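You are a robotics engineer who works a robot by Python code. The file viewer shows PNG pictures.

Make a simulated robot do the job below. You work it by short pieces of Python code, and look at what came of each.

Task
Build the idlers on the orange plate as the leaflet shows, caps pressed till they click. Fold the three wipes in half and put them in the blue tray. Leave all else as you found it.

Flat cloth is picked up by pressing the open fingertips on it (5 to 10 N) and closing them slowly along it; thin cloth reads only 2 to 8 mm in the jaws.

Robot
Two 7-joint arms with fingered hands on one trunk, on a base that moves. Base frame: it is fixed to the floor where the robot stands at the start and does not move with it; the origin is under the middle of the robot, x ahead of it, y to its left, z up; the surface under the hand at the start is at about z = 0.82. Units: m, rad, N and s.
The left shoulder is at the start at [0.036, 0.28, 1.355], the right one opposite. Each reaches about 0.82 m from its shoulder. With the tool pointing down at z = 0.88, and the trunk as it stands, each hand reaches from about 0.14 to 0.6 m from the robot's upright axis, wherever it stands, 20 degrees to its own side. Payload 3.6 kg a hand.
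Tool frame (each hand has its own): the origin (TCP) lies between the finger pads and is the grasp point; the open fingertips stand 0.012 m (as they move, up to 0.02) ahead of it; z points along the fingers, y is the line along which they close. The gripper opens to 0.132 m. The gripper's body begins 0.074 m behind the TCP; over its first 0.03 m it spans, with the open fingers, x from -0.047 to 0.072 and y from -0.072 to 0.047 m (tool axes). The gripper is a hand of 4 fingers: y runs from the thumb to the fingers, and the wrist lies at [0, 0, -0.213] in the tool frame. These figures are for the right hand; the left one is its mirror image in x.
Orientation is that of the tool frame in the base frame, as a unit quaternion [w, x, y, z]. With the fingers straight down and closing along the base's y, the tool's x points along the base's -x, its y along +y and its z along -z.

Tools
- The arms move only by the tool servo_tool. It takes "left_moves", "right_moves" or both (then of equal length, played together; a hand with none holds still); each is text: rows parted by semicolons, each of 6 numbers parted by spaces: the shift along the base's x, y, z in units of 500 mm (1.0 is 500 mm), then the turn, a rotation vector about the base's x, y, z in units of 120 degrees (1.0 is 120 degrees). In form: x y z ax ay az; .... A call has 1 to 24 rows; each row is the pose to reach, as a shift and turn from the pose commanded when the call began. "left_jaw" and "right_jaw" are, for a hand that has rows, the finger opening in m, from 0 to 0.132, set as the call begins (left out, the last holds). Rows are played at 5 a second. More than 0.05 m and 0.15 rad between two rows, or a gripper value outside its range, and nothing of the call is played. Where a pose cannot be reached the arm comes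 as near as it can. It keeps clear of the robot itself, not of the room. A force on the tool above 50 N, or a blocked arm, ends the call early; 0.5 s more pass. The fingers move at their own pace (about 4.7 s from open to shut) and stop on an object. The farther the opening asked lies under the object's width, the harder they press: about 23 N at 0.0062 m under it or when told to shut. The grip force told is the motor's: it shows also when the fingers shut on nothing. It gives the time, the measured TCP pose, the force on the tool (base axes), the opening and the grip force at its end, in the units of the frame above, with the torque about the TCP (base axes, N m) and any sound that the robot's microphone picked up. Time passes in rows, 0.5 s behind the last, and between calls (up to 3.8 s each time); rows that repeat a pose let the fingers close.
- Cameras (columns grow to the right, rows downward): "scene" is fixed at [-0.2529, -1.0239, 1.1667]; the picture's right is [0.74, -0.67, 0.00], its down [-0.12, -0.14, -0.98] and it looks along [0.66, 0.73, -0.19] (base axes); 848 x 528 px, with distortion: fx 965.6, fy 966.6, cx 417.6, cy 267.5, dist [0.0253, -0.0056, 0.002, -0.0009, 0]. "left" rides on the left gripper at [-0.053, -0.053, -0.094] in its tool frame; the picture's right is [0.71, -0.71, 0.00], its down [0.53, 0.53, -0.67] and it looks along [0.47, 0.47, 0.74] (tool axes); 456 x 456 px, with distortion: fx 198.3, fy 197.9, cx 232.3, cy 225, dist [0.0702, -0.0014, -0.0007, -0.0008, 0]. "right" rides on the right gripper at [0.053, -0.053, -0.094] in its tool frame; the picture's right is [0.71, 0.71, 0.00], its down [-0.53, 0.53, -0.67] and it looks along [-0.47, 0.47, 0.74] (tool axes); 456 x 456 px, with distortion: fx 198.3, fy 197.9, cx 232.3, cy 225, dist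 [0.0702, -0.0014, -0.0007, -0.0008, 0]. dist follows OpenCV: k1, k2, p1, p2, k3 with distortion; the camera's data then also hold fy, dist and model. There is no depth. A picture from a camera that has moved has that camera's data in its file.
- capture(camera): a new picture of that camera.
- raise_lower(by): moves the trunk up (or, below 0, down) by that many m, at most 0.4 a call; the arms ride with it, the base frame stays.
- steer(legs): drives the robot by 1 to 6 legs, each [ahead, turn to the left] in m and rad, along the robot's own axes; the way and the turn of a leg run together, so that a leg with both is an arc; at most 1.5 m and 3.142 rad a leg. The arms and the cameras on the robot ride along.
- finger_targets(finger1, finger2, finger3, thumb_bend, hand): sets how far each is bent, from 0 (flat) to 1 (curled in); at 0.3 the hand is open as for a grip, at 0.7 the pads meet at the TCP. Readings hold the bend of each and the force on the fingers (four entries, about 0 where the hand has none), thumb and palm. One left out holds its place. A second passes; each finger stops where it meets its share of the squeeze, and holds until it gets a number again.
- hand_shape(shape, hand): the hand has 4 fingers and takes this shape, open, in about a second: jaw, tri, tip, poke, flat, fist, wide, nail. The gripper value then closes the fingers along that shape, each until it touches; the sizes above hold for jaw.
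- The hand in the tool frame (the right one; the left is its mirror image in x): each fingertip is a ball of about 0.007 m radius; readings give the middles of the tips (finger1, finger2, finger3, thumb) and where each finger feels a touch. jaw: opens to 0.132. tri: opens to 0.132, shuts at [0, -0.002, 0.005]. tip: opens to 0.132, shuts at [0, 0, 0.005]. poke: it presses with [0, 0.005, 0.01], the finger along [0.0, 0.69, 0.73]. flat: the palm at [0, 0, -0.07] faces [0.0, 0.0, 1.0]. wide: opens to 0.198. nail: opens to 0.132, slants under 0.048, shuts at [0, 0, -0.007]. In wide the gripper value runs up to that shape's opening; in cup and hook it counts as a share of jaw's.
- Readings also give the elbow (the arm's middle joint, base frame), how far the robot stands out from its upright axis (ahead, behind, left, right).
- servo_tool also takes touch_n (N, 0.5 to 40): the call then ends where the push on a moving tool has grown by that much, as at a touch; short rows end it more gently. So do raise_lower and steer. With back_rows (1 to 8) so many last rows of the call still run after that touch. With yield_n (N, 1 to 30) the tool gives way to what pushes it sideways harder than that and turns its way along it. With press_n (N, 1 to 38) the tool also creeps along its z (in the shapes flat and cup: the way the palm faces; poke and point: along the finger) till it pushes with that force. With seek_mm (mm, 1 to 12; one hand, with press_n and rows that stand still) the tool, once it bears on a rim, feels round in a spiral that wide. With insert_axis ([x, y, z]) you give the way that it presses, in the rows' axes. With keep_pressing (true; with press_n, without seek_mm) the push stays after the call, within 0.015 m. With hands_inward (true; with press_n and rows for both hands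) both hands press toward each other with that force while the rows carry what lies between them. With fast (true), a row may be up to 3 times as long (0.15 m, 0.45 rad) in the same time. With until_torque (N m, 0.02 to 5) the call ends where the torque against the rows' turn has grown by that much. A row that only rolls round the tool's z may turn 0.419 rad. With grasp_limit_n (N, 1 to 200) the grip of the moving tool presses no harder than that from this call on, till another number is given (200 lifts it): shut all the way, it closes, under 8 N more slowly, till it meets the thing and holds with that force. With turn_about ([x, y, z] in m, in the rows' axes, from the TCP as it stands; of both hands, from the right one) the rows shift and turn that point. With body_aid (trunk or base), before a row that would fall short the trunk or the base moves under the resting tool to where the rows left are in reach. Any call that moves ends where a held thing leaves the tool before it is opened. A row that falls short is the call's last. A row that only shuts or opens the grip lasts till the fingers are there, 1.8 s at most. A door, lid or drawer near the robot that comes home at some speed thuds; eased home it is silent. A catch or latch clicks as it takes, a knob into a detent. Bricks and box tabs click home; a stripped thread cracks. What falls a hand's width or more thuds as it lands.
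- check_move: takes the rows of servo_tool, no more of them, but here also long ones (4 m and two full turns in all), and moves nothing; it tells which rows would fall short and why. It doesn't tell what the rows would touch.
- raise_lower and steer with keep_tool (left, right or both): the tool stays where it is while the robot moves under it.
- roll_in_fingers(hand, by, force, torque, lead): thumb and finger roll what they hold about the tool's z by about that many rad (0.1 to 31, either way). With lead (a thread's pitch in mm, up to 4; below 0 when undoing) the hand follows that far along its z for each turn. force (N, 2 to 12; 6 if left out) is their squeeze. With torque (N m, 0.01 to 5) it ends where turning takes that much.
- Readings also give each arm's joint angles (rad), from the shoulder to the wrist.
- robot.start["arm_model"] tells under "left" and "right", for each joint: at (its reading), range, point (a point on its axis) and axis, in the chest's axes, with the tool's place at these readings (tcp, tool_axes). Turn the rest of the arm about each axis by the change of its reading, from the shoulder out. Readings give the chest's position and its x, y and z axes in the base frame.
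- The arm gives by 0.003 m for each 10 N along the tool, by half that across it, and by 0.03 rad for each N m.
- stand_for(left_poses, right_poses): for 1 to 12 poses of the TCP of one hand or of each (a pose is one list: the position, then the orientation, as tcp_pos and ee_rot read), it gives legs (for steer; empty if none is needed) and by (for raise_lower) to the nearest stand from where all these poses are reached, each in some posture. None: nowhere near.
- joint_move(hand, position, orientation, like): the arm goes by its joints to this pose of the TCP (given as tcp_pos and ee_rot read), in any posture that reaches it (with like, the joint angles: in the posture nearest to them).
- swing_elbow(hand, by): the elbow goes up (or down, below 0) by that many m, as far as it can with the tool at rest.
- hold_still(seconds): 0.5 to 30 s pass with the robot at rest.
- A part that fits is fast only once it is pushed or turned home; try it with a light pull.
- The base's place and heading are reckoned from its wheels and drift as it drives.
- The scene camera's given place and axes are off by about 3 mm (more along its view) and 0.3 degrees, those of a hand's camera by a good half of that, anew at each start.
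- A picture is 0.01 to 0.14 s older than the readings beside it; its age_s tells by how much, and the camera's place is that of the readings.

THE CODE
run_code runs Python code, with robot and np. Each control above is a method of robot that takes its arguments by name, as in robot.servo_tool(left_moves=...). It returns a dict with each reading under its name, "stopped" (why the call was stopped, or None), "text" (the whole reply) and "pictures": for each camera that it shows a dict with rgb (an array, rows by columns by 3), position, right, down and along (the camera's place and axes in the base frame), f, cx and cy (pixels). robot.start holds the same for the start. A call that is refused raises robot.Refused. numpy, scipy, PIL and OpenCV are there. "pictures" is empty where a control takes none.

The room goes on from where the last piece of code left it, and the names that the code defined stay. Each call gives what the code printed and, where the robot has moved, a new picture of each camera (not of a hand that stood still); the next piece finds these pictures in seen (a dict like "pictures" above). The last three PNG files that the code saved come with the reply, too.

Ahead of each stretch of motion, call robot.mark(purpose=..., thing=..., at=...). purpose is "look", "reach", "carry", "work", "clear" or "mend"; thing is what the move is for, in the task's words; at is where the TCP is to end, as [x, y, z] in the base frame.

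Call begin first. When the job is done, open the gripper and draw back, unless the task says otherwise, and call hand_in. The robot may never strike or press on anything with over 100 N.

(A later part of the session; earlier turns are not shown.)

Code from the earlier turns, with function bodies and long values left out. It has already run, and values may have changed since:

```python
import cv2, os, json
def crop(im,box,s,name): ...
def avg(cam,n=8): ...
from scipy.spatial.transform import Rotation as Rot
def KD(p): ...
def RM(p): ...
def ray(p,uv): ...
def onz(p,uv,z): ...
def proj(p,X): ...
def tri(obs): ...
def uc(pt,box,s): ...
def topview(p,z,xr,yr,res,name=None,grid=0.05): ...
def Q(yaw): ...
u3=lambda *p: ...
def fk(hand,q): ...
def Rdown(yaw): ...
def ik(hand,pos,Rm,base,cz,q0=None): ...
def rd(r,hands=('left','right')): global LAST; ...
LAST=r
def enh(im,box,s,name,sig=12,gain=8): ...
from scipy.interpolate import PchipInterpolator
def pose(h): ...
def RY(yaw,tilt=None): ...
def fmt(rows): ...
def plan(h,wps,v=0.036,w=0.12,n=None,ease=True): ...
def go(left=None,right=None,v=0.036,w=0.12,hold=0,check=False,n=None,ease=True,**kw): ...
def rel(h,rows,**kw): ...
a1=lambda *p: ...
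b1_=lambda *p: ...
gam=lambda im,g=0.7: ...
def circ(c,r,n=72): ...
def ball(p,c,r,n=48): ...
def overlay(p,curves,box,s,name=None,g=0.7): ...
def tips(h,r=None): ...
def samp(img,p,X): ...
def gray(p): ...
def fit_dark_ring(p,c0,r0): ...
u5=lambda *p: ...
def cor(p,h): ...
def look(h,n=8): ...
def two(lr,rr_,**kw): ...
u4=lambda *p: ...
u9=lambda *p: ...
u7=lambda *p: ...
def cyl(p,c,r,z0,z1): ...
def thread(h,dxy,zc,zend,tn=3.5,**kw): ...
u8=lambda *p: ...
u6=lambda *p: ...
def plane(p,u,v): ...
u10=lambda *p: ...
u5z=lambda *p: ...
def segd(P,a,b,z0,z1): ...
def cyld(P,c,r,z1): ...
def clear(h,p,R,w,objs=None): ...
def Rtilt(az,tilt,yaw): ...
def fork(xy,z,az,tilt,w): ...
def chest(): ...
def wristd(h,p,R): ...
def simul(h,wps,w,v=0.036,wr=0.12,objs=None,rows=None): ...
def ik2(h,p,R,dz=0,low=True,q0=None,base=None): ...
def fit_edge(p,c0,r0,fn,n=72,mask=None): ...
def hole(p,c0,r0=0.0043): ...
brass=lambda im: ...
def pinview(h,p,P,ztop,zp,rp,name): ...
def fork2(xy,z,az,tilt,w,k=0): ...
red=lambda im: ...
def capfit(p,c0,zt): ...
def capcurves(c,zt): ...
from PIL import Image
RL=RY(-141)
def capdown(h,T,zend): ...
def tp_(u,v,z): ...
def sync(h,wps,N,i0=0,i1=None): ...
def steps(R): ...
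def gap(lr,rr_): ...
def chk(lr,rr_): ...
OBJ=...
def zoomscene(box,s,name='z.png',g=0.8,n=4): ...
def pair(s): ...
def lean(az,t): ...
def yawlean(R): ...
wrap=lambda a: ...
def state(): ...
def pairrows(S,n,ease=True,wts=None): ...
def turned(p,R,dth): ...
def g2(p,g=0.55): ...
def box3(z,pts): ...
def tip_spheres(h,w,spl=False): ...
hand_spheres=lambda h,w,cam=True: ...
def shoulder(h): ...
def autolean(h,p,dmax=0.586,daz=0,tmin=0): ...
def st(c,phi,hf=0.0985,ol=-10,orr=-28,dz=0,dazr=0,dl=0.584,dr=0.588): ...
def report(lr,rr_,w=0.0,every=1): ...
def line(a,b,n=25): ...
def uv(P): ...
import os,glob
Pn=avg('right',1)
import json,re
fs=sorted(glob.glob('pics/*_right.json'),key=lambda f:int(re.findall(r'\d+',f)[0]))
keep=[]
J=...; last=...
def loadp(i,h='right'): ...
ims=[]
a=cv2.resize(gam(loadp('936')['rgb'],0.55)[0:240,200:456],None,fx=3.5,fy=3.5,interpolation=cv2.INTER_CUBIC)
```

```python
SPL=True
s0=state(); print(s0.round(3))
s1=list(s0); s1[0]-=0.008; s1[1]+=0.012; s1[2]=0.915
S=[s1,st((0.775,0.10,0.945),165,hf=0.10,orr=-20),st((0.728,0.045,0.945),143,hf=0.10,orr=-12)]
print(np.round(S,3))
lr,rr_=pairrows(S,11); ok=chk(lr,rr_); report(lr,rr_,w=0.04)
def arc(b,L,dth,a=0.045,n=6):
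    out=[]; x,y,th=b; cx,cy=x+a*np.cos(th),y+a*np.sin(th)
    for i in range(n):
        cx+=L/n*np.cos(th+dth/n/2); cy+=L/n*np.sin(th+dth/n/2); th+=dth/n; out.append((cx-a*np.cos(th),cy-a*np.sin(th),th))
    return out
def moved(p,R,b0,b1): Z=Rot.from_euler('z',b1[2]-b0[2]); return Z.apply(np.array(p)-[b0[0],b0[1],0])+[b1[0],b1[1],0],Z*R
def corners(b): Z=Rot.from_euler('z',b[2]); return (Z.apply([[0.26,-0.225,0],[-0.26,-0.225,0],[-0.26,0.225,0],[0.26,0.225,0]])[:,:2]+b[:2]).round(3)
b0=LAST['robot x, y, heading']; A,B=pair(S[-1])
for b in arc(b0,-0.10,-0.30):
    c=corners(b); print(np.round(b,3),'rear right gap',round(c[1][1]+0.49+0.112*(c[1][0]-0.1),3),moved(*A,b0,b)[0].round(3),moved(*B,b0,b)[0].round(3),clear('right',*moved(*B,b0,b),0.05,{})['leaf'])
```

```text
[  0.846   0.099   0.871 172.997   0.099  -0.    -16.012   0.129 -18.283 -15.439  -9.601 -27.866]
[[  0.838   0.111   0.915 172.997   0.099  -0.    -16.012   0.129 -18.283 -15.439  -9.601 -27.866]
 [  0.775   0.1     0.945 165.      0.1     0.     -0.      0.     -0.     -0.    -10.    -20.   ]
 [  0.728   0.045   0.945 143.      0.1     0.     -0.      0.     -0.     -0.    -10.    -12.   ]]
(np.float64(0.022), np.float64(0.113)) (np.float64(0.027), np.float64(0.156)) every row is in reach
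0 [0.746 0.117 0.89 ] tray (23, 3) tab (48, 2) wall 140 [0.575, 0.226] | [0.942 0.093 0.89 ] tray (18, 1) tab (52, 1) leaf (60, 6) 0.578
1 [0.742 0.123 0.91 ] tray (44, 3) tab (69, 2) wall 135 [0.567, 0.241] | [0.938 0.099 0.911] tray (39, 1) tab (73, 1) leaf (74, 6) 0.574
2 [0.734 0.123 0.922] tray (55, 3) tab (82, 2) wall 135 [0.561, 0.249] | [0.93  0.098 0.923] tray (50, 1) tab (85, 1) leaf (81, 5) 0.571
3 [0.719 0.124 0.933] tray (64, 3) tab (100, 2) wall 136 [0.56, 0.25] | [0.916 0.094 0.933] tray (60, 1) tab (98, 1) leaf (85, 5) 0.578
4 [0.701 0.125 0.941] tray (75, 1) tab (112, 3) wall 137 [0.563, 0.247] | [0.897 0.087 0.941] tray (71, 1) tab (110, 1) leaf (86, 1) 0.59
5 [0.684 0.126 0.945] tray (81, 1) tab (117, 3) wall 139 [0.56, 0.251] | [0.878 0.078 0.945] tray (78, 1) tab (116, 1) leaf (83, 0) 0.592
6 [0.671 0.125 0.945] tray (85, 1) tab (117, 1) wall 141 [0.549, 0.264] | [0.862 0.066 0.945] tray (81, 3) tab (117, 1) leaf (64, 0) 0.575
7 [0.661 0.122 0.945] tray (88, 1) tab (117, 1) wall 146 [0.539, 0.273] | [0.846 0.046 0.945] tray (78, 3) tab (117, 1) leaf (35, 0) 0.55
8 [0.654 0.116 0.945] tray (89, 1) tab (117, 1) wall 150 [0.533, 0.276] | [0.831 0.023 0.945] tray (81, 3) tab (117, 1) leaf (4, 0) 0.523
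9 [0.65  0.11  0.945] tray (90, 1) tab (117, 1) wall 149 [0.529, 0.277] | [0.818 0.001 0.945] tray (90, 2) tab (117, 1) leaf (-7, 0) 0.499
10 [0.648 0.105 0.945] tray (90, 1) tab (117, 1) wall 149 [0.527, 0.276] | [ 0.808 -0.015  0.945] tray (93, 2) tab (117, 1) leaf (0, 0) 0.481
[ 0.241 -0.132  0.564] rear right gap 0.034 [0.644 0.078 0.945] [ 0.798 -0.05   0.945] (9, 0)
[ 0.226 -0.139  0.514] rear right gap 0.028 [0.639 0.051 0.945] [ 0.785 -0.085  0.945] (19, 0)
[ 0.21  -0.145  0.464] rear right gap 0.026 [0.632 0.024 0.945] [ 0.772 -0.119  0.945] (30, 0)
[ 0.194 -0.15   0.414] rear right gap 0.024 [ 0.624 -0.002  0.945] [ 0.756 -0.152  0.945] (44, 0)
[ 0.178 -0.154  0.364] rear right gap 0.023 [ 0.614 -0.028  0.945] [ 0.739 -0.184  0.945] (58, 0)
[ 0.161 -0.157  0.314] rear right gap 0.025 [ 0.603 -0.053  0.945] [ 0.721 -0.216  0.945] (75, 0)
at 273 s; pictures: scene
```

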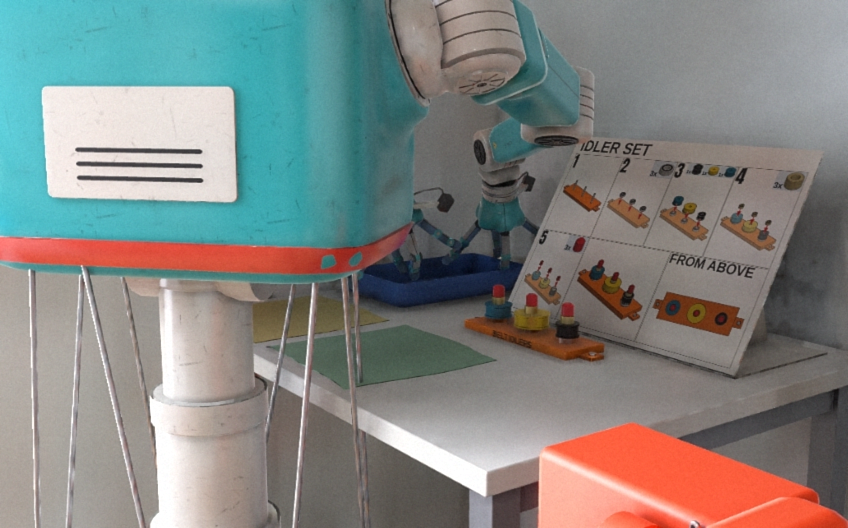

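```python
def handgap(lr,rr_,w):
    (pl,Rl),(pr,Rr)=pose('left'),pose('right'); o=[]
    for a,b in zip(lr,rr_):
        HL=hand_spheres('left',w); HR=hand_spheres('right',w)
        A=pl+a[:3]+(Rot.from_rotvec(a[3:])*Rl).apply(HL[:,:3]); B=pr+b[:3]+(Rot.from_rotvec(b[3:])*Rr).apply(HR[:,:3])
        o.append(round(1000*(np.linalg.norm(A[:,None]-B[None],axis=2)-HL[:,3][:,None]-HR[:,3][None]).min()))
    return o
def both(WL,WR,n,ease=True):
    "matching waypoints (x,y,z,yaw,lean x,lean y) for both hands, timed together"
    def cur(h,y0):
        p_,R_=pose(h); y,l=yawlean(R_); return [*p_,y0+wrap(y-y0),*l]
    S=np.hstack([np.array([cur('left',WL[0][3])]+[list(w) for w in WL]),np.array([cur('right',WR[0][3])]+[list(w) for w in WR])])
    T=lambda s:(s[:3],Rtilt(np.degrees(np.arctan2(s[5],s[4])),np.hypot(s[4],s[5]),s[3]))
    P=[(T(s[:6]),T(s[6:])) for s in S]
    d=[max(max(np.linalg.norm(b[k][0]-a[k][0])/0.036,(b[k][1]*a[k][1].inv()).magnitude()/0.12) for k in (0,1))+1e-6 for a,b in zip(P,P[1:])]
    s=np.r_[0,np.cumsum(d)]; f=PchipInterpolator(s,S,axis=0); t=np.arange(1,n+1)/n
    if ease: t=0.5*t+0.5*(3*t*t-2*t**3)
    out=[[],[]]
    for x in f(t*s[-1]):
        for k in (0,1):
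            p_,R_=T(x[6*k:6*k+6]); out[k].append(np.r_[p_-P[0][k][0],(R_*P[0][k][1].inv()).as_rotvec()])
    return out
WL=[(0.742,0.122,0.912,-17,-15,0),(0.695,0.125,0.94,-25,-6,0),(0.660,0.118,0.945,-40,0,0),(0.655,0.075,0.94,-65,0,0)]
WR=[(0.938,0.099,0.912,145,-18,-15),(0.885,0.092,0.95,135,-7,-7),(0.818,0.055,0.96,120,0,0),(0.770,-0.075,0.95,105,0,0)]
lr,rr_=both(WL,WR,15); ok=chk(lr,rr_); report(lr,rr_,w=0.04); print(handgap(lr,rr_,0.04))
```

```text
(np.float64(0.019), np.float64(0.098)) (np.float64(0.027), np.float64(0.116)) every row is in reach
0 [0.747 0.116 0.887] tray (20, 3) tab (46, 2) wall 141 [0.577, 0.222] | [0.943 0.093 0.887] tray (15, 1) tab (49, 1) leaf (59, 6) 0.579
1 [0.744 0.121 0.906] tray (39, 3) tab (65, 2) wall 137 [0.572, 0.232] | [0.94  0.098 0.905] tray (33, 1) tab (67, 1) leaf (71, 6) 0.577
2 [0.738 0.123 0.918] tray (51, 3) tab (79, 2) wall 135 [0.568, 0.239] | [0.934 0.099 0.919] tray (47, 1) tab (82, 1) leaf (81, 5) 0.574
3 [0.725 0.124 0.928] tray (60, 3) tab (94, 2) wall 136 [0.562, 0.247] | [0.921 0.097 0.933] tray (60, 1) tab (96, 1) leaf (84, 5) 0.573
4 [0.708 0.125 0.936] tray (69, 3) tab (107, 3) wall 137 [0.556, 0.256] | [0.902 0.095 0.944] tray (72, 1) tab (110, 1) leaf (90, 5) 0.574
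5 [0.693 0.125 0.94 ] tray (76, 1) tab (111, 3) wall 139 [0.551, 0.262] | [0.881 0.091 0.951] tray (80, 1) tab (119, 1) leaf (77, 0) 0.572
6 [0.678 0.124 0.943] tray (80, 1) tab (114, 3) wall 143 [0.546, 0.267] | [0.859 0.083 0.956] tray (86, 1) tab (125, 1) leaf (55, 0) 0.565
7 [0.666 0.121 0.944] tray (85, 1) tab (116, 3) wall 146 [0.541, 0.27] | [0.835 0.07  0.959] tray (93, 1) tab (130, 1) leaf (31, 0) 0.553
8 [0.66  0.118 0.945] tray (87, 1) tab (117, 1) wall 144 [0.538, 0.272] | [0.817 0.054 0.96 ] tray (93, 3) tab (132, 1) leaf (23, 0) 0.534
9 [0.658 0.113 0.945] tray (86, 1) tab (117, 1) wall 143 [0.537, 0.271] | [0.804 0.035 0.96 ] tray (95, 3) tab (132, 1) leaf (33, 0) 0.511
10 [0.657 0.106 0.944] tray (85, 1) tab (116, 1) wall 144 [0.536, 0.268] | [0.792 0.013 0.959] tray (103, 3) tab (131, 1) leaf (44, 0) 0.487
11 [0.656 0.098 0.944] tray (84, 1) tab (116, 1) wall 147 [0.535, 0.264] | [ 0.783 -0.011  0.957] tray (102, 2) tab (129, 1) leaf (52, 0) 0.464
12 [0.655 0.089 0.942] tray (82, 1) tab (114, 1) wall 151 [0.535, 0.26] | [ 0.776 -0.035  0.955] tray (102, 2) tab (127, 1) leaf (55, 7) 0.443
13 [0.655 0.081 0.941] tray (80, 1) tab (113, 1) wall 155 [0.536, 0.255] | [ 0.772 -0.057  0.952] tray (106, 2) tab (124, 1) leaf (56, 7) 0.426
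14 [0.655 0.075 0.94 ] tray (79, 1) tab (112, 1) wall 159 [0.537, 0.251] | [ 0.77  -0.075  0.95 ] tray (112, 2) tab (122, 1) leaf (56, 7) 0.413
[38, 38, 39, 45, 55, 59, 53, 47, 41, 38, 38, 43, 42, 41, 41]
at 273 s; pictures: scene
```

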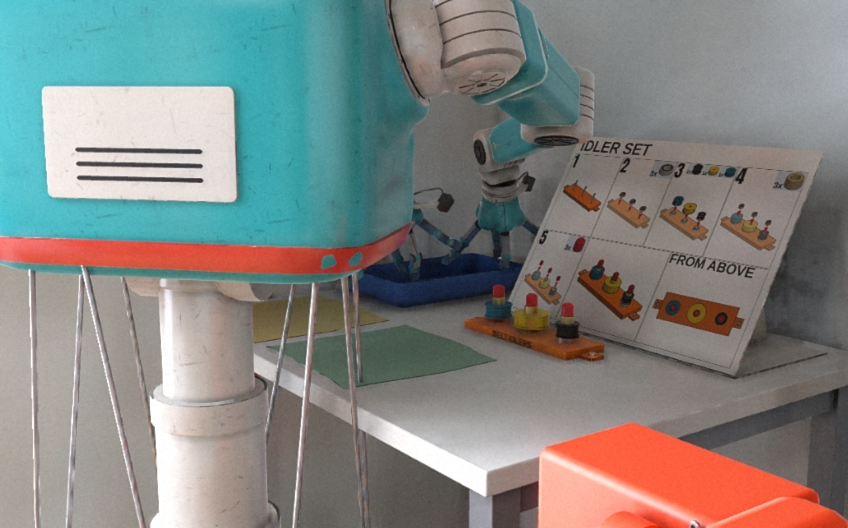

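```python
robot.mark(purpose='clear',thing='pink wipe',at=[0.77,-0.075,0.95])
r=two(lr,rr_)
b0=LAST['robot x, y, heading']; B=pose('right')
for b in arc(b0,-0.085,-0.30,n=3):
    c=corners(b); print(np.round(b,3),round(c[1][1]+0.49+0.112*(c[1][0]-0.1),3),moved(*B,b0,b)[0].round(3),clear('right',*moved(*B,b0,b),0.05,OBJ))
PL=look('left',6); PR=look('right',6)
a=topview(g2(PL),0.824,(0.35,1.05),(-0.28,0.32),0.0011,None,0.05); b=topview(g2(PR),0.824,(0.35,1.05),(-0.28,0.32),0.0011,None,0.05)
Image.fromarray(np.hstack([a,b])).save('tv.png')
```

```text
t 276.3 stopped: None
left pos [0.655  0.0742 0.9407] q [ 0.001  0.539  0.842 -0.002] F [-0.5, -0.2, 0.1] T [0.03, -0.08, 0.01] w 0.027 g 0.0 elb [0.4139, 0.2359, 1.1432] 
   ff [0.1, 0.1, 0.0, 0.0, 0.0, 0.0] j [1.377, 0.077, -1.119, 1.178, 1.257, -1.642, 1.121]
right pos [ 0.7703 -0.0756  0.9494] q [-0.003  0.792 -0.611 -0.002] F [-0.5, 0.5, 0.2] T [-0.09, -0.06, 0.0] w 0.0266 g 0.1 elb [0.76, -0.366, 1.1941] 
   ff [0.0, 0.0, 0.1, 0.1, 0.0, 0.0] j [1.199, 1.065, -1.203, 1.848, -1.656, 1.468, 1.382]
  >> left joints allow a turn about the tool's z of: [4.014, -1.92] | right joints allow a turn about the tool's z of: [1.571, -4.363]
[ 0.23  -0.136  0.514] 0.032 [ 0.746 -0.138  0.949] {'leaf': (69, 3), 'tray': (154, 2), 'table': (121, 1), 'wall': (352, 2), 'teal': (83, 1), 'c1': (62, 1), 'yel': (81, 1), 'c2': (60, 1), 'blk': (97, 0), 'c3': (76, 0)}
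[ 0.203 -0.145  0.414] 0.03 [ 0.716 -0.199  0.949] {'leaf': (88, 3), 'tray': (205, 2), 'table': (121, 1), 'wall': (413, 2), 'teal': (93, 2), 'c1': (68, 2), 'yel': (81, 3), 'c2': (58, 3), 'blk': (89, 1), 'c3': (71, 1)}
[ 0.175 -0.151  0.314] 0.033 [ 0.68  -0.256  0.949] {'leaf': (113, 3), 'tray': (259, 2), 'table': (121, 1), 'wall': (473, 2), 'teal': (105, 2), 'c1': (90, 2), 'yel': (95, 2), 'c2': (76, 2), 'blk': (80, 3), 'c3': (55, 3)}
at 276 s; pictures: scene, right, left, tv.png
```

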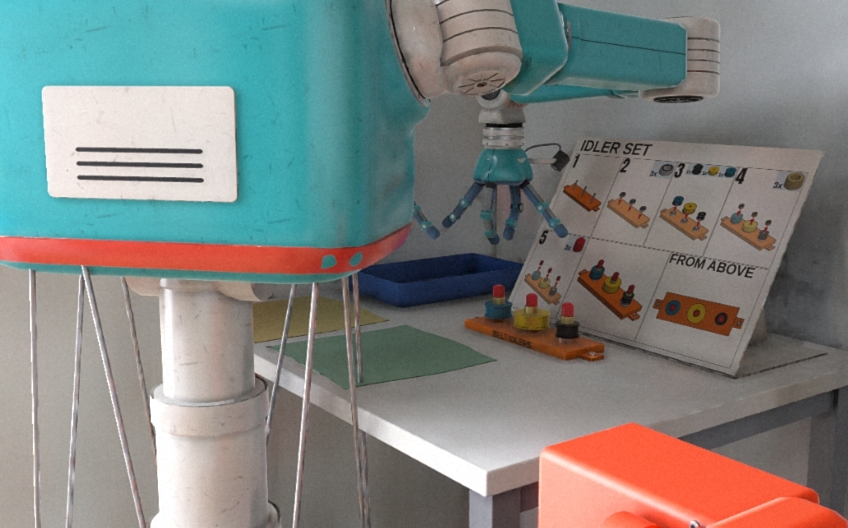

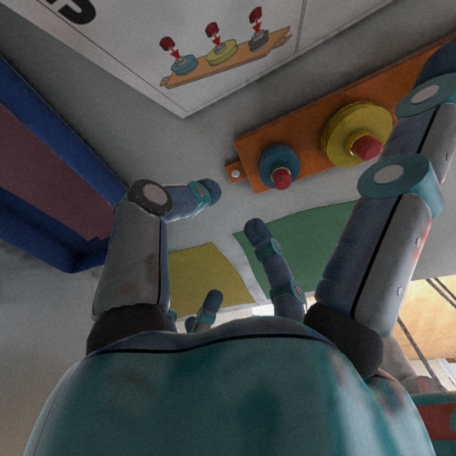

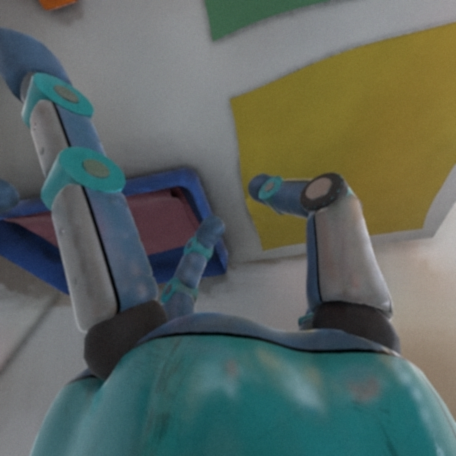

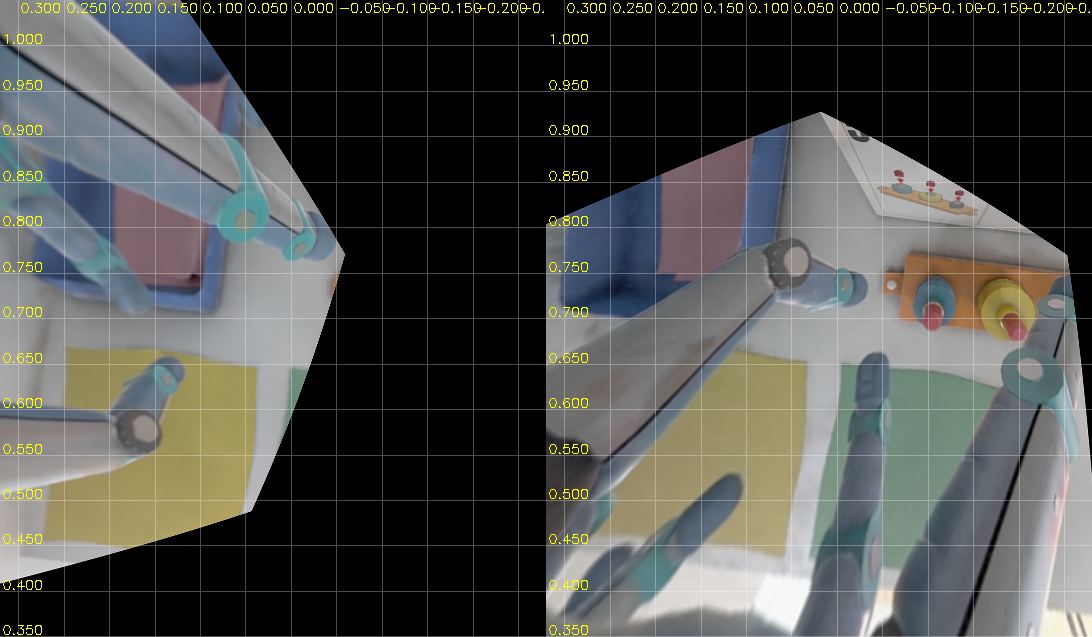

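```python
robot.mark(purpose='reach',thing='green wipe',at=[0.517,-0.19,0.832])
r=robot.steer(legs=[[-0.085,-0.30]]); rd(r); print(r['robot x, y, heading'],r['chest position'],shoulder('left'),shoulder('right'))
PL=look('left',6); PR=look('right',6)
a=topview(g2(PL,0.7),0.818,(0.35,0.80),(-0.32,0.32),0.0011,None,0.05); b=topview(g2(PR,0.7),0.820,(0.35,0.80),(-0.32,0.32),0.0011,None,0.05)
Image.fromarray(np.hstack([a,b])).save('tv.png')
```

```text
t 278.3 stopped: None
left pos [ 0.6206 -0.0803  0.9399] q [ 0.002  0.659  0.752 -0.002] F [0.0, -0.2, 0.0] T [0.03, 0.02, 0.0] w 0.027 g 0.1 elb [0.439, 0.1461, 1.142] 
   ff [0.0, 0.1, 0.0, 0.1, 0.0, 0.1] j [1.375, 0.077, -1.119, 1.178, 1.255, -1.642, 1.121]
right pos [ 0.6852 -0.2576  0.9502] q [ 0.002 -0.69   0.723  0.002] F [-0.4, 0.4, 0.5] T [-0.08, -0.05, 0.0] w 0.0266 g 0.0 elb [0.5889, -0.531, 1.194] 
   ff [0.0, 0.0, 0.0, 0.0, 0.0, 0.0] j [1.199, 1.065, -1.203, 1.85, -1.655, 1.471, 1.382]
[0.1767, -0.1458, 0.309] [0.1835, -0.1471, 1.2016] [0.1305 0.1305 1.2097] [ 0.3019 -0.4037  1.2094]
at 278 s; pictures: scene, right, left, tv.png
```

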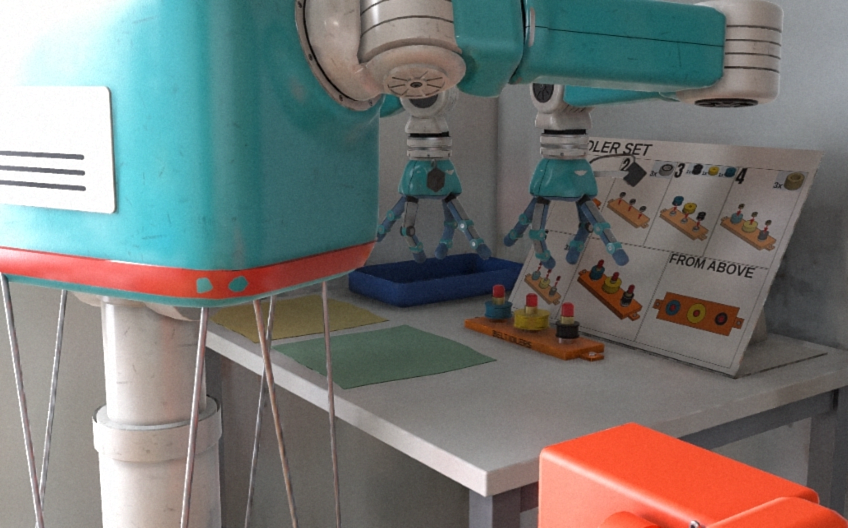

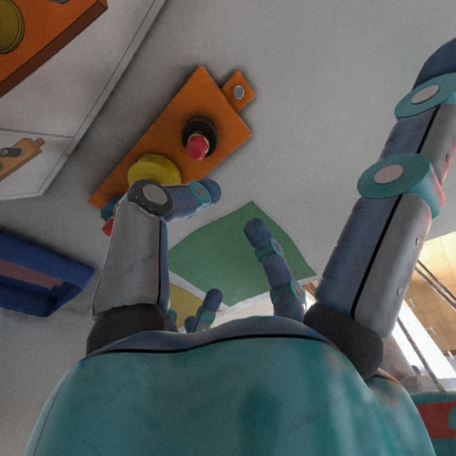

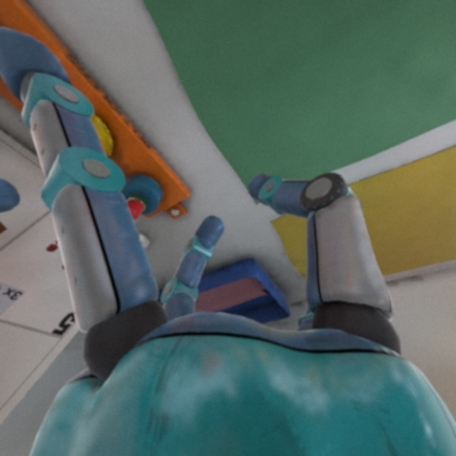

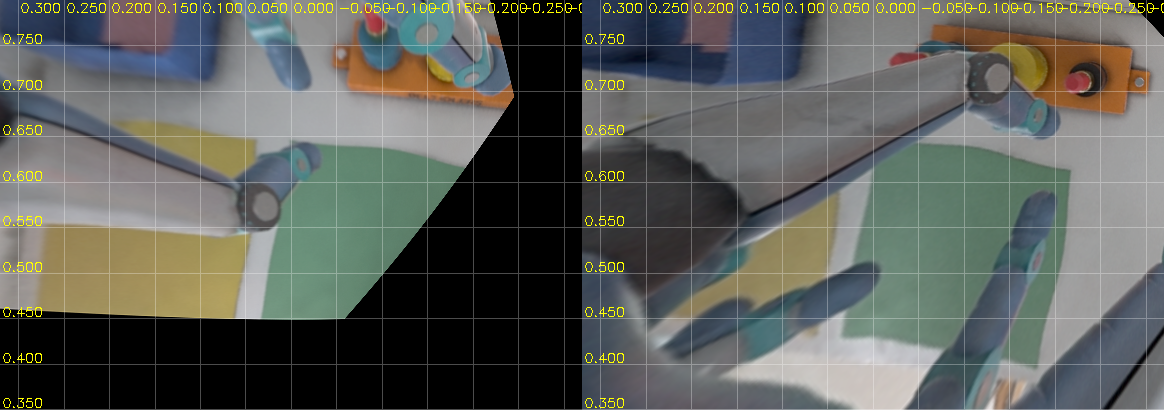

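```python
gL=np.array([0.5345,0.005]); gR=np.array([0.507,-0.190])
WL=[(0.575,-0.03,0.915,-97,0,0),(gL[0]+0.003,gL[1]-0.002,0.858,-107,0,0),(gL[0],gL[1],0.8335,-108,0,0)]
WR=[(0.590,-0.225,0.922,79,0,0),(gR[0]+0.005,gR[1]-0.002,0.860,72.5,0,0),(gR[0],gR[1],0.8355,72,0,0)]
lr,rr_=both(WL,WR,12); ok=chk(lr,rr_); print(handgap(lr,rr_,0.05)); simul('right',None,0.05,rows=rr_); simul('left',None,0.05,rows=lr)
if ok:
    r=two(lr,rr_,left_jaw=0.052,right_jaw=0.052)
    print(r['left_fingertips'],r['right_fingertips'])
    zoomscene((250,270,570,420),3);
```

```text
(np.float64(0.018), np.float64(0.052)) (np.float64(0.026), np.float64(0.031)) every row is in reach
[40, 38, 36, 34, 32, 29, 26, 22, 20, 19, 20, 20]
12 rows {'leaf': (119, 3), 'tray': (240, 2), 'table': (8, 1), 'wall': (428, 2), 'teal': (105, 2), 'c1': (90, 2), 'yel': (93, 3), 'c2': (77, 2), 'blk': (77, 3), 'c3': (54, 3)} d max 0.403 elbow y bound -0.091
12 rows {'leaf': (183, 1), 'tray': (134, 2), 'table': (6, 1), 'wall': (230, 2), 'teal': (98, 1), 'c1': (90, 1), 'yel': (110, 0), 'c2': (105, 0), 'blk': (130, 0), 'c3': (122, 0)} d max 0.528 elbow y bound 0.273
t 281.0 stopped: None
left pos [0.5343 0.0055 0.8334] q [ 0.     0.808  0.589 -0.002] F [-0.3, -0.1, 0.3] T [0.01, -0.04, 0.01] w 0.0526 g 0.1 elb [0.3859, 0.2529, 1.075] 
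   ff [0.0, 0.0, 0.0, 0.1, 0.0, 0.0] j [1.084, 0.384, -1.285, 1.648, 1.121, -1.52, 0.813]
right pos [ 0.5065 -0.1894  0.8351] q [ 0.    -0.589  0.808 -0.002] F [-0.5, 0.5, 0.4] T [-0.09, -0.06, 0.01] w 0.05 g 0.1 elb [0.5869, -0.4639, 1.0932] 
   ff [0.0, 0.1, 0.1, 0.0, 0.0, 0.0] j [1.014, 0.733, -1.414, 2.159, -2.08, 1.471, 2.262]
  >> left joints allow a turn about the tool's z of: [3.84, -2.618] | right joints allow a turn about the tool's z of: [1.047, -6.283]
[[-0.0925, 0.0002, -0.0054], [0.0, 0.033, 0.005], [0.0961, 0.0001, -0.0084], [-0.0003, -0.0324, 0.0049]] [[0.0963, 0.0, -0.0092], [0.0006, 0.0331, 0.0045], [-0.0928, 0.0001, -0.006], [-0.001, -0.032, 0.0062]]
at 281 s; pictures: scene, right, left, z.png
```

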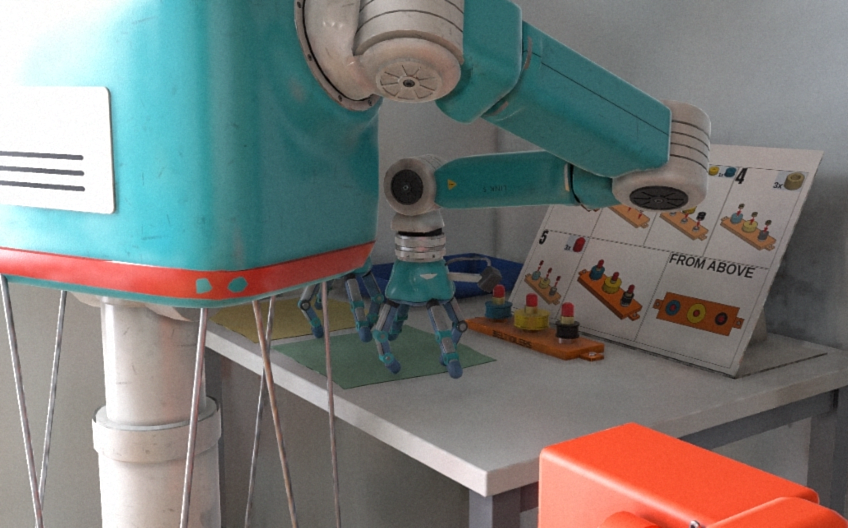

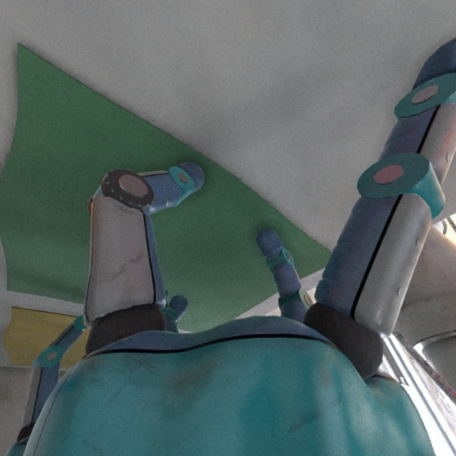

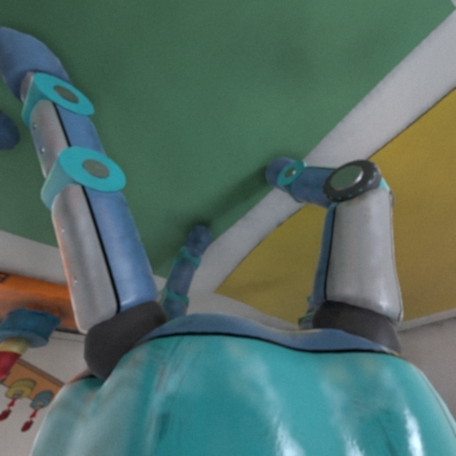

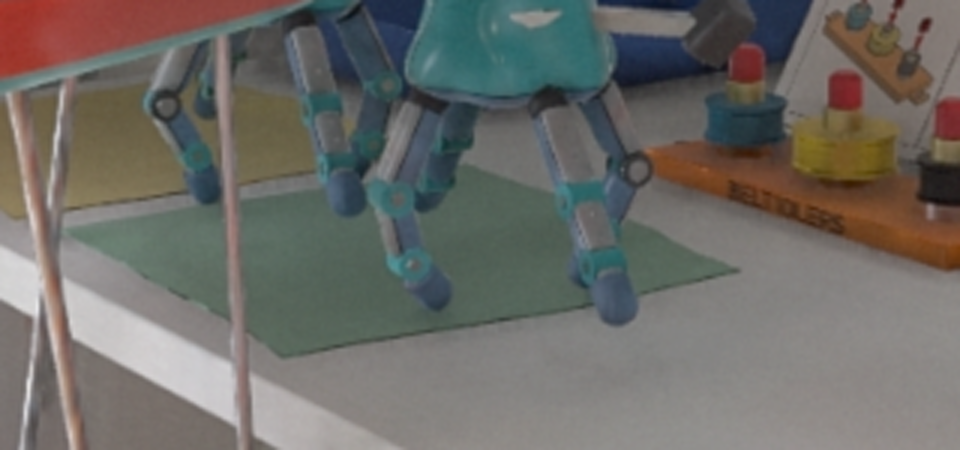

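```python
robot.mark(purpose='work',thing='green wipe',at=[gR[0],gR[1],0.831])
r=two([[0,0,0]]*4,[[0,0,0]]*4,press_n=7)
r=two([[0,0,0]]*2,[[0,0,0]]*2,press_n=7,left_jaw=0.0,right_jaw=0.0,grasp_limit_n=7.5)
print(r['left_fingertips'],r['right_fingertips'])
if not r['stopped']:
    r=two([[0,0,0]],[[0,0,0]],left_jaw=0.0,right_jaw=0.0,grasp_limit_n=15)
    print(r['left_fingertips'],r['right_fingertips'])
zoomscene((250,270,570,420),3);
```

```text
t 282.3 stopped: None
left pos [0.5341 0.0047 0.8301] q [ 0.     0.808  0.589 -0.001] F [-0.1, 0.6, 7.8] T [0.07, 0.05, 0.0] w 0.0529 g 0.1 elb [0.3859, 0.2521, 1.0729] 
   ff [0.1, 0.0, 0.0, 0.1, 0.1, 0.0] j [1.08, 0.379, -1.288, 1.637, 1.114, -1.515, 0.81]
right pos [ 0.5061 -0.1901  0.8316] q [ 0.    -0.59   0.807  0.   ] F [-1.0, -0.8, 7.0] T [-0.04, 0.09, 0.01] w 0.054 g 0.0 elb [0.5859, -0.4649, 1.0909] 
   ff [0.0, 0.0, 0.0, 0.0, 0.0, 0.0] j [1.007, 0.733, -1.417, 2.152, -2.086, 1.463, 2.253]
  >> left joints allow a turn about the tool's z of: [3.84, -2.793] | right joints allow a turn about the tool's z of: [1.222, -6.283]
t 284.2 stopped: stopped in row 2 (left hand): the held thing left the tool; the commanded pose is now the measured one
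left pos [0.5342 0.0051 0.8298] q [ 0.     0.808  0.589 -0.001] F [-0.9, 1.3, 6.4] T [0.07, 0.03, -0.01] w 0.027 g 0.1 elb [0.3859, 0.2521, 1.0729] 
   ff [0.0, 0.0, 0.0, 0.0, 0.0, 0.0] j [1.079, 0.379, -1.288, 1.637, 1.114, -1.515, 0.81]
right pos [ 0.507  -0.191   0.8294] q [ 0.    -0.589  0.808 -0.002] F [-0.5, 0.5, 0.6] T [-0.07, -0.06, 0.0] w 0.0302 g 7.3 elb [0.5851, -0.4649, 1.09] 
   ff [0.0, 0.0, 0.1, 0.1, 0.0, 0.0] j [1.004, 0.733, -1.421, 2.15, -2.094, 1.463, 2.255]
  >> left joints allow a turn about the tool's z of: [3.84, -2.618] | right joints allow a turn about the tool's z of: [1.222, -6.283] | stopped in row 2 (left hand): the held thing left the tool; the commanded pose is now the measured one
[[-0.0959, -0.0004, -0.0085], [-0.0003, 0.017, 0.0054], [0.0961, 0.0001, -0.0084], [-0.0003, -0.0212, 0.0048]] [[0.0829, 0.0, 0.0016], [-0.0011, 0.0134, 0.0009], [-0.0823, 0.0005, 0.001], [0.0002, -0.0151, 0.0026]]
at 285 s; pictures: scene, right, left, z.png
```

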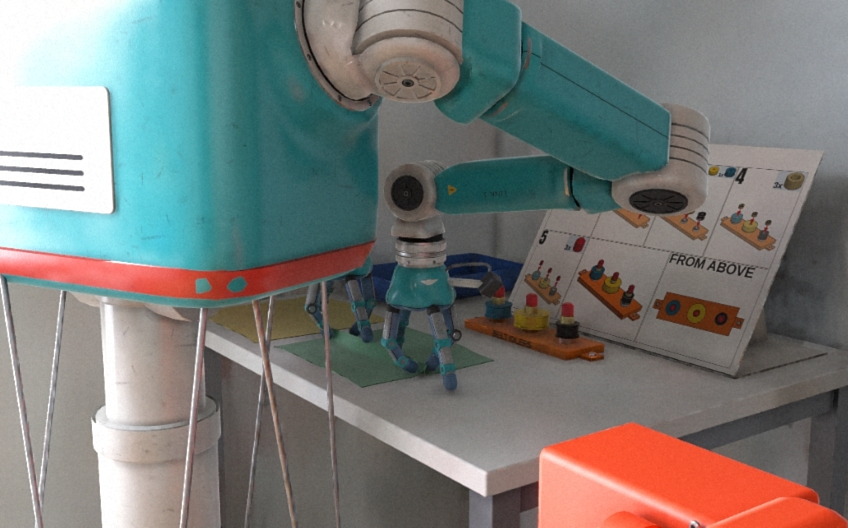

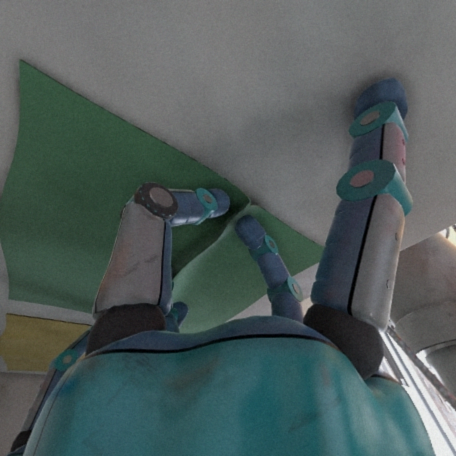

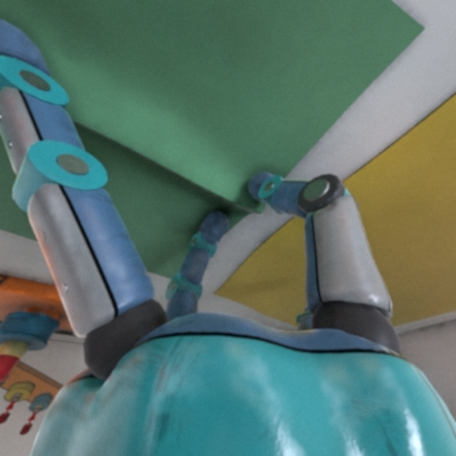

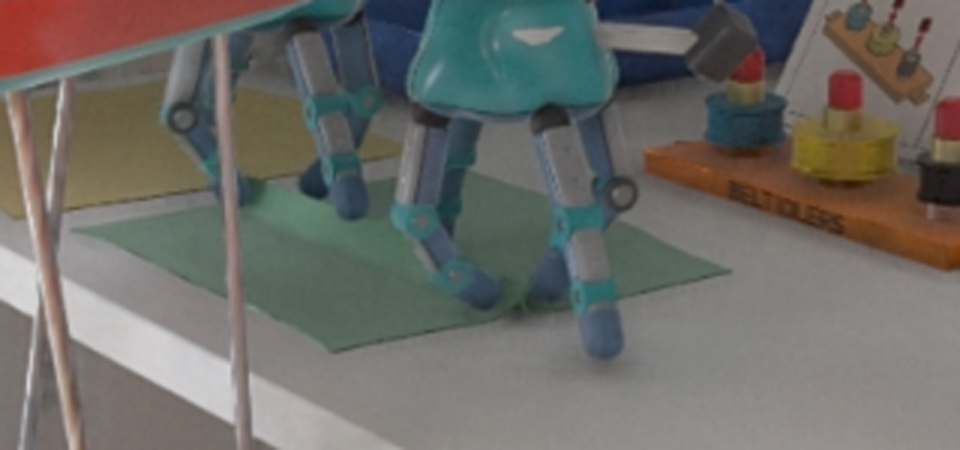

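```python
r=two([[0,0,0]]*3,[[0,0,0]]*3,press_n=6,left_jaw=0.0,right_jaw=0.0,grasp_limit_n=15)
print(r['left_fingertips'],r['right_fingertips'])
zoomscene((250,270,570,420),3);
```

```text
t 286.0 stopped: None
left pos [0.5343 0.005  0.827 ] q [ 0.     0.808  0.589 -0.002] F [-1.2, -0.1, 6.3] T [0.07, 0.03, 0.01] w 0.014 g 14.8 elb [0.385, 0.251, 1.0721] 
   ff [0.0, 0.0, 0.0, 0.0, 0.1, 0.1] j [1.075, 0.377, -1.29, 1.63, 1.11, -1.508, 0.805]
right pos [ 0.5073 -0.1905  0.8289] q [ 0.002 -0.589  0.808  0.   ] F [-1.3, -0.2, 5.1] T [0.03, -0.11, 0.02] w 0.0148 g 15.2 elb [0.5851, -0.4649, 1.09] 
   ff [0.2, 0.0, 0.0, 0.0, 0.0, 0.0] j [1.002, 0.733, -1.421, 2.149, -2.098, 1.459, 2.251]
  >> left joints allow a turn about the tool's z of: [3.84, -2.793] | right joints allow a turn about the tool's z of: [1.222, -6.283]
[[-0.0799, 0.0001, 0.0012], [0.0003, 0.0022, 0.0002], [0.0815, -0.0005, 0.0011], [0.0006, -0.011, 0.0028]] [[0.0763, 0.0009, 0.004], [0.0002, 0.0069, 0.0009], [-0.0757, 0.0, 0.0038], [0.0007, -0.0075, 0.0021]]
at 286 s; pictures: scene, right, left, z.png
```

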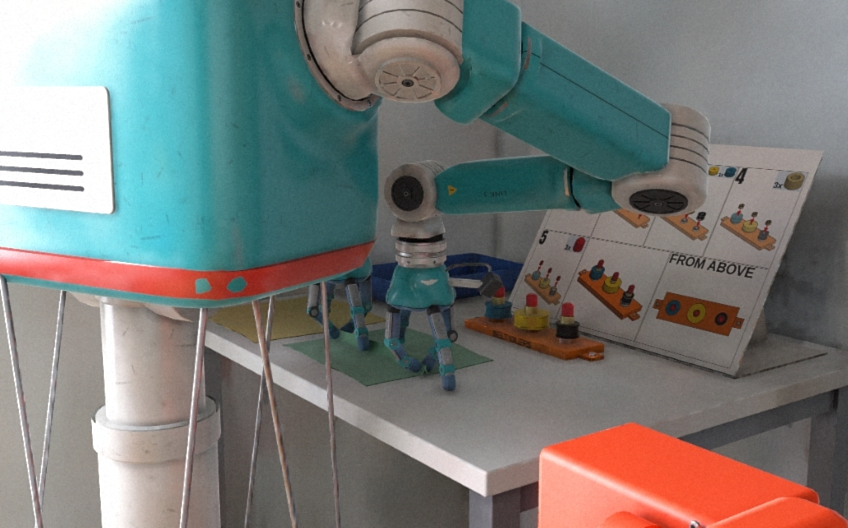

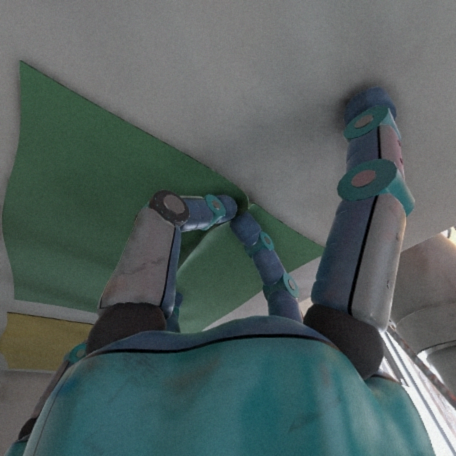

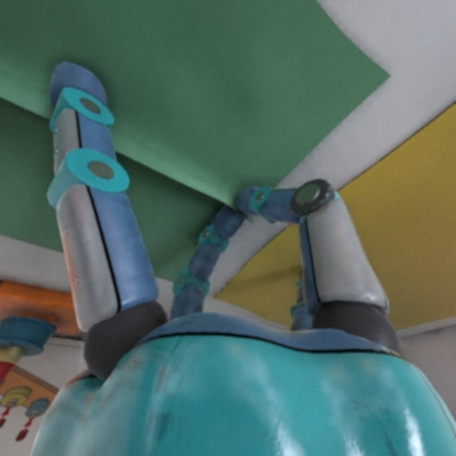

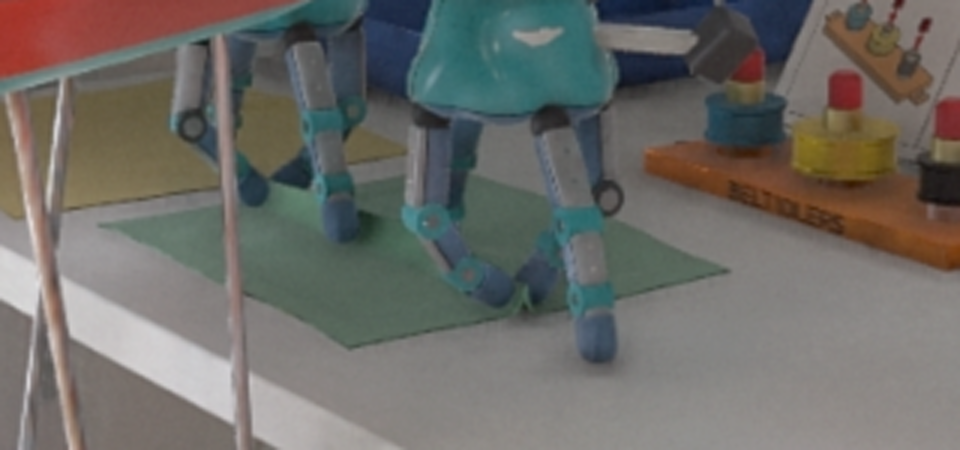

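```python
SPL=False
s0=state(); print(s0.round(3)); hf=s0[4]
S=[[s0[0],s0[1]-0.002,0.850,s0[3],hf,s0[5],0,0,0,0,-10,-10],[0.535,-0.128,0.935,84,hf,-0.0005,0,0,0,0,-10,-10],[0.595,-0.162,1.005,98,0.0985,-0.0005,0,0,0,0,-10,-11],[0.655,-0.181,1.02,113.5,0.0985,-0.0005,0,0,0,0,-10,-13]]
lr,rr_=pairrows(S,19,wts=[2.2,1.2,1,1]); ok=chk(lr,rr_); report(lr,rr_,every=3)
if ok:
    robot.mark(purpose='work',thing='green wipe',at=list(pair(S[-1])[1][0]))
    r=two(lr,rr_); print(r['left_fingertips'],r['right_fingertips'])
    zoomscene((370,110,690,370),3);
```

```text
[ 0.521 -0.093  0.828 82.137  0.099 -0.001  0.185  0.135 -0.185 -0.135 -9.956 -9.956]
(np.float64(0.021), np.float64(0.061)) (np.float64(0.026), np.float64(0.056)) every row is in reach
0 [0.534 0.005 0.831] tray (145, 2) tab (3, 2) wall 248 [0.455, 0.271] | [ 0.507 -0.191  0.833] tray (262, 2) tab (5, 0) leaf (234, 3) 0.338
3 [0.534 0.002 0.855] tray (145, 2) tab (27, 0) wall 251 [0.448, 0.272] | [ 0.507 -0.194  0.857] tray (264, 2) tab (29, 2) leaf (240, 3) 0.326
6 [ 0.54  -0.017  0.905] tray (149, 2) tab (77, 0) wall 269 [0.446, 0.261] | [ 0.516 -0.213  0.906] tray (278, 2) tab (78, 2) leaf (250, 3) 0.302
9 [ 0.553 -0.04   0.958] tray (170, 2) tab (130, 0) wall 290 [0.458, 0.24] | [ 0.54  -0.237  0.959] tray (298, 2) tab (131, 2) leaf (252, 3) 0.294
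12 [ 0.577 -0.061  1.001] tray (195, 2) tab (173, 0) wall 308 [0.487, 0.211] | [ 0.598 -0.257  1.002] tray (310, 2) tab (174, 2) leaf (221, 3) 0.332
15 [ 0.599 -0.078  1.015] tray (206, 2) tab (187, 0) wall 324 [0.514, 0.182] | [ 0.652 -0.268  1.016] tray (315, 2) tab (188, 2) leaf (178, 7) 0.377
18 [ 0.616 -0.091  1.019] tray (212, 2) tab (191, 0) wall 338 [0.535, 0.158] | [ 0.694 -0.271  1.02 ] tray (316, 2) tab (192, 2) leaf (139, 7) 0.416
t 290.3 stopped: None
left pos [ 0.6156 -0.0906  1.0168] q [ 0.     0.618  0.786 -0.001] F [-0.1, -0.2, 0.1] T [0.02, -0.02, 0.01] w 0.014 g 14.8 elb [0.4481, 0.143, 1.1911] 
   ff [0.0, 0.0, 0.0, 0.0, 0.0, 0.0] j [1.529, 0.106, -1.072, 1.213, 1.391, -1.728, 1.288]
right pos [ 0.6946 -0.2713  1.0181] q [ 0.002  0.769 -0.639  0.002] F [-1.2, 0.5, 0.3] T [-0.08, -0.18, 0.0] w 0.0148 g 15.1 elb [0.5861, -0.5389, 1.222] 
   ff [0.0, 0.1, 0.0, 0.1, 0.0, 0.1] j [1.278, 1.124, -1.103, 1.841, -1.543, 1.609, 1.107]
  >> left joints allow a turn about the tool's z of: [4.189, -1.745] | right joints allow a turn about the tool's z of: [1.92, -4.014]
[[-0.0761, -0.0003, 0.0041], [0.0003, 0.0022, 0.0002], [0.0751, 0.0005, 0.0046], [0.0006, -0.011, 0.0028]] [[0.0763, 0.0009, 0.004], [0.0002, 0.0069, 0.0009], [-0.0757, 0.0, 0.0038], [0.0007, -0.0075, 0.0021]]
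at 291 s; pictures: scene, right, left, z.png
```

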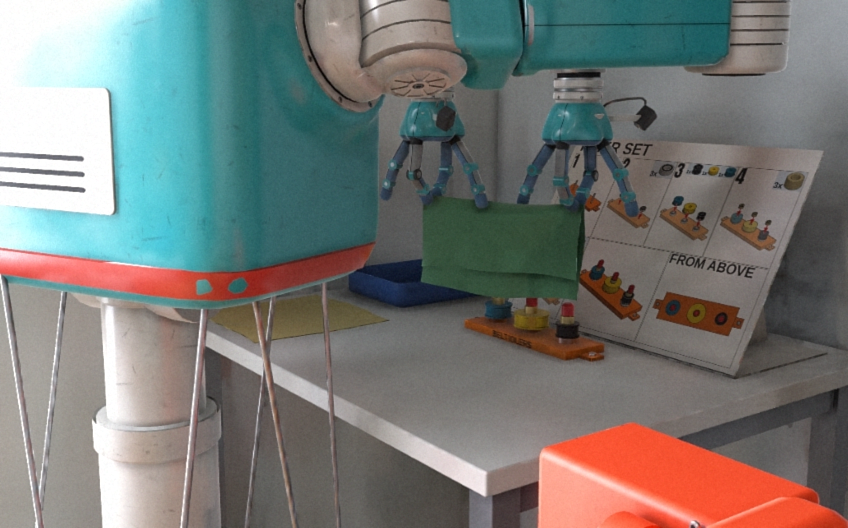

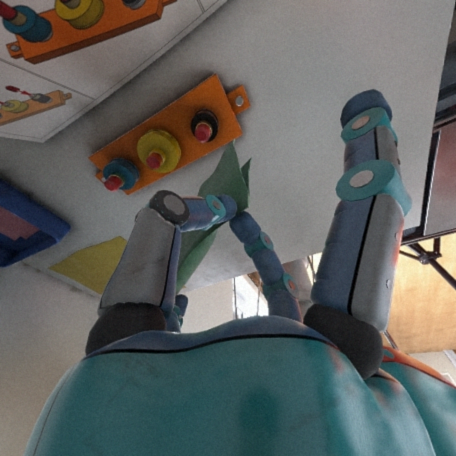

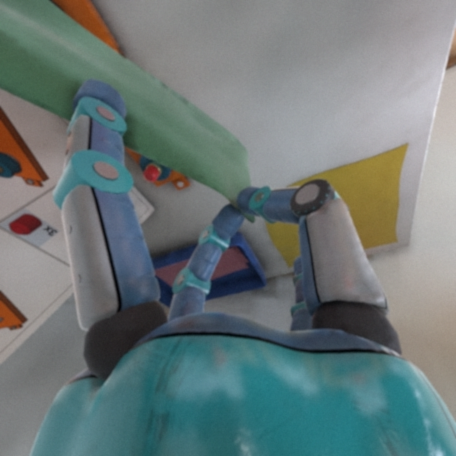

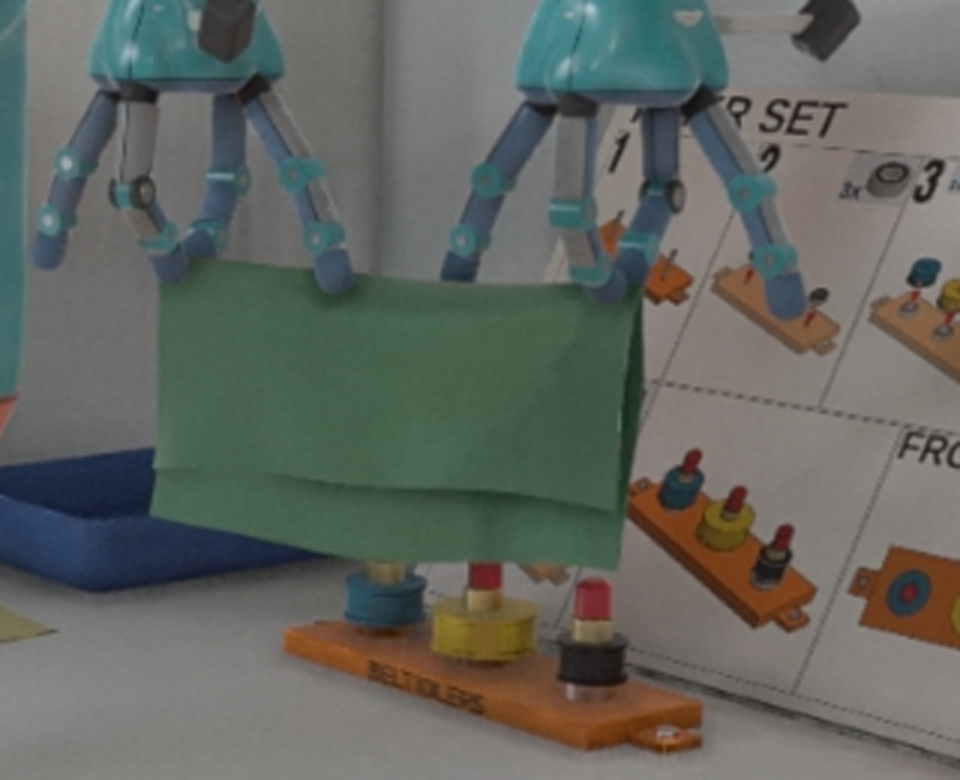

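```python
Sx=avg('scene',2); pl,_=pose('left'); pr,_=pose('right'); e=(pl-pr); e[2]=0; e/=np.linalg.norm(e); nrm=np.array([-e[1],e[0],0])
def onplane(p,uvp,p0,n):
    a=onz(p,uvp,0.5); c=np.array(p['position']); d=a-c; return c+d*((p0-c)@n)/(d@n)
for nm,pt in (('Ltop',(163,270)),('Lshort',(154,467)),('Llong',(151,515)),('Mtop',(420,281)),('Mshort',(420,487)),('Mlong',(420,562)),('Rtop',(640,287)),('Rshort',(617,513)),('Rlong',(619,568))):
    P=onplane(Sx,((pt[0]+.5)/3-.5+370,(pt[1]+.5)/3-.5+110),pr,nrm); print(nm,round((P-pr)@e,3),round(P[2]-pr[2],3))
b0=LAST['robot x, y, heading']; el=np.array(LAST['left_elbow'])
for b in arc(b0,0.085,0.31,n=3):
    c=corners(b); print(np.round(b,3),round(c[1][1]+0.49+0.112*(c[1][0]-0.1),3),moved(el,RL,b0,b)[0].round(3),moved(*pose('left'),b0,b)[0].round(3),moved(*pose('right'),b0,b)[0].round(3),clear('right',*moved(*pose('right'),b0,b),0.0,OBJ)['leaf'])
```

```text
Ltop 0.21 -0.002
Lshort 0.214 -0.092
Llong 0.216 -0.114
Mtop 0.09 -0.001
Mshort 0.088 -0.091
Mlong 0.088 -0.124
Rtop -0.006 0.001
Rshort 0.001 -0.095
Rlong -0.0 -0.118
[ 0.205 -0.14   0.412] 0.035 [0.445 0.175 1.191] [ 0.636 -0.04   1.017] [ 0.733 -0.212  1.018] (108, 7)
[ 0.232 -0.132  0.516] 0.036 [0.439 0.207 1.191] [0.651 0.012 1.017] [ 0.765 -0.148  1.018] (83, 0)
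[ 0.259 -0.12   0.619] 0.045 [0.429 0.238 1.191] [0.66  0.066 1.017] [ 0.79  -0.082  1.018] (62, 0)
at 295 s; pictures: none, as the robot has not moved
```

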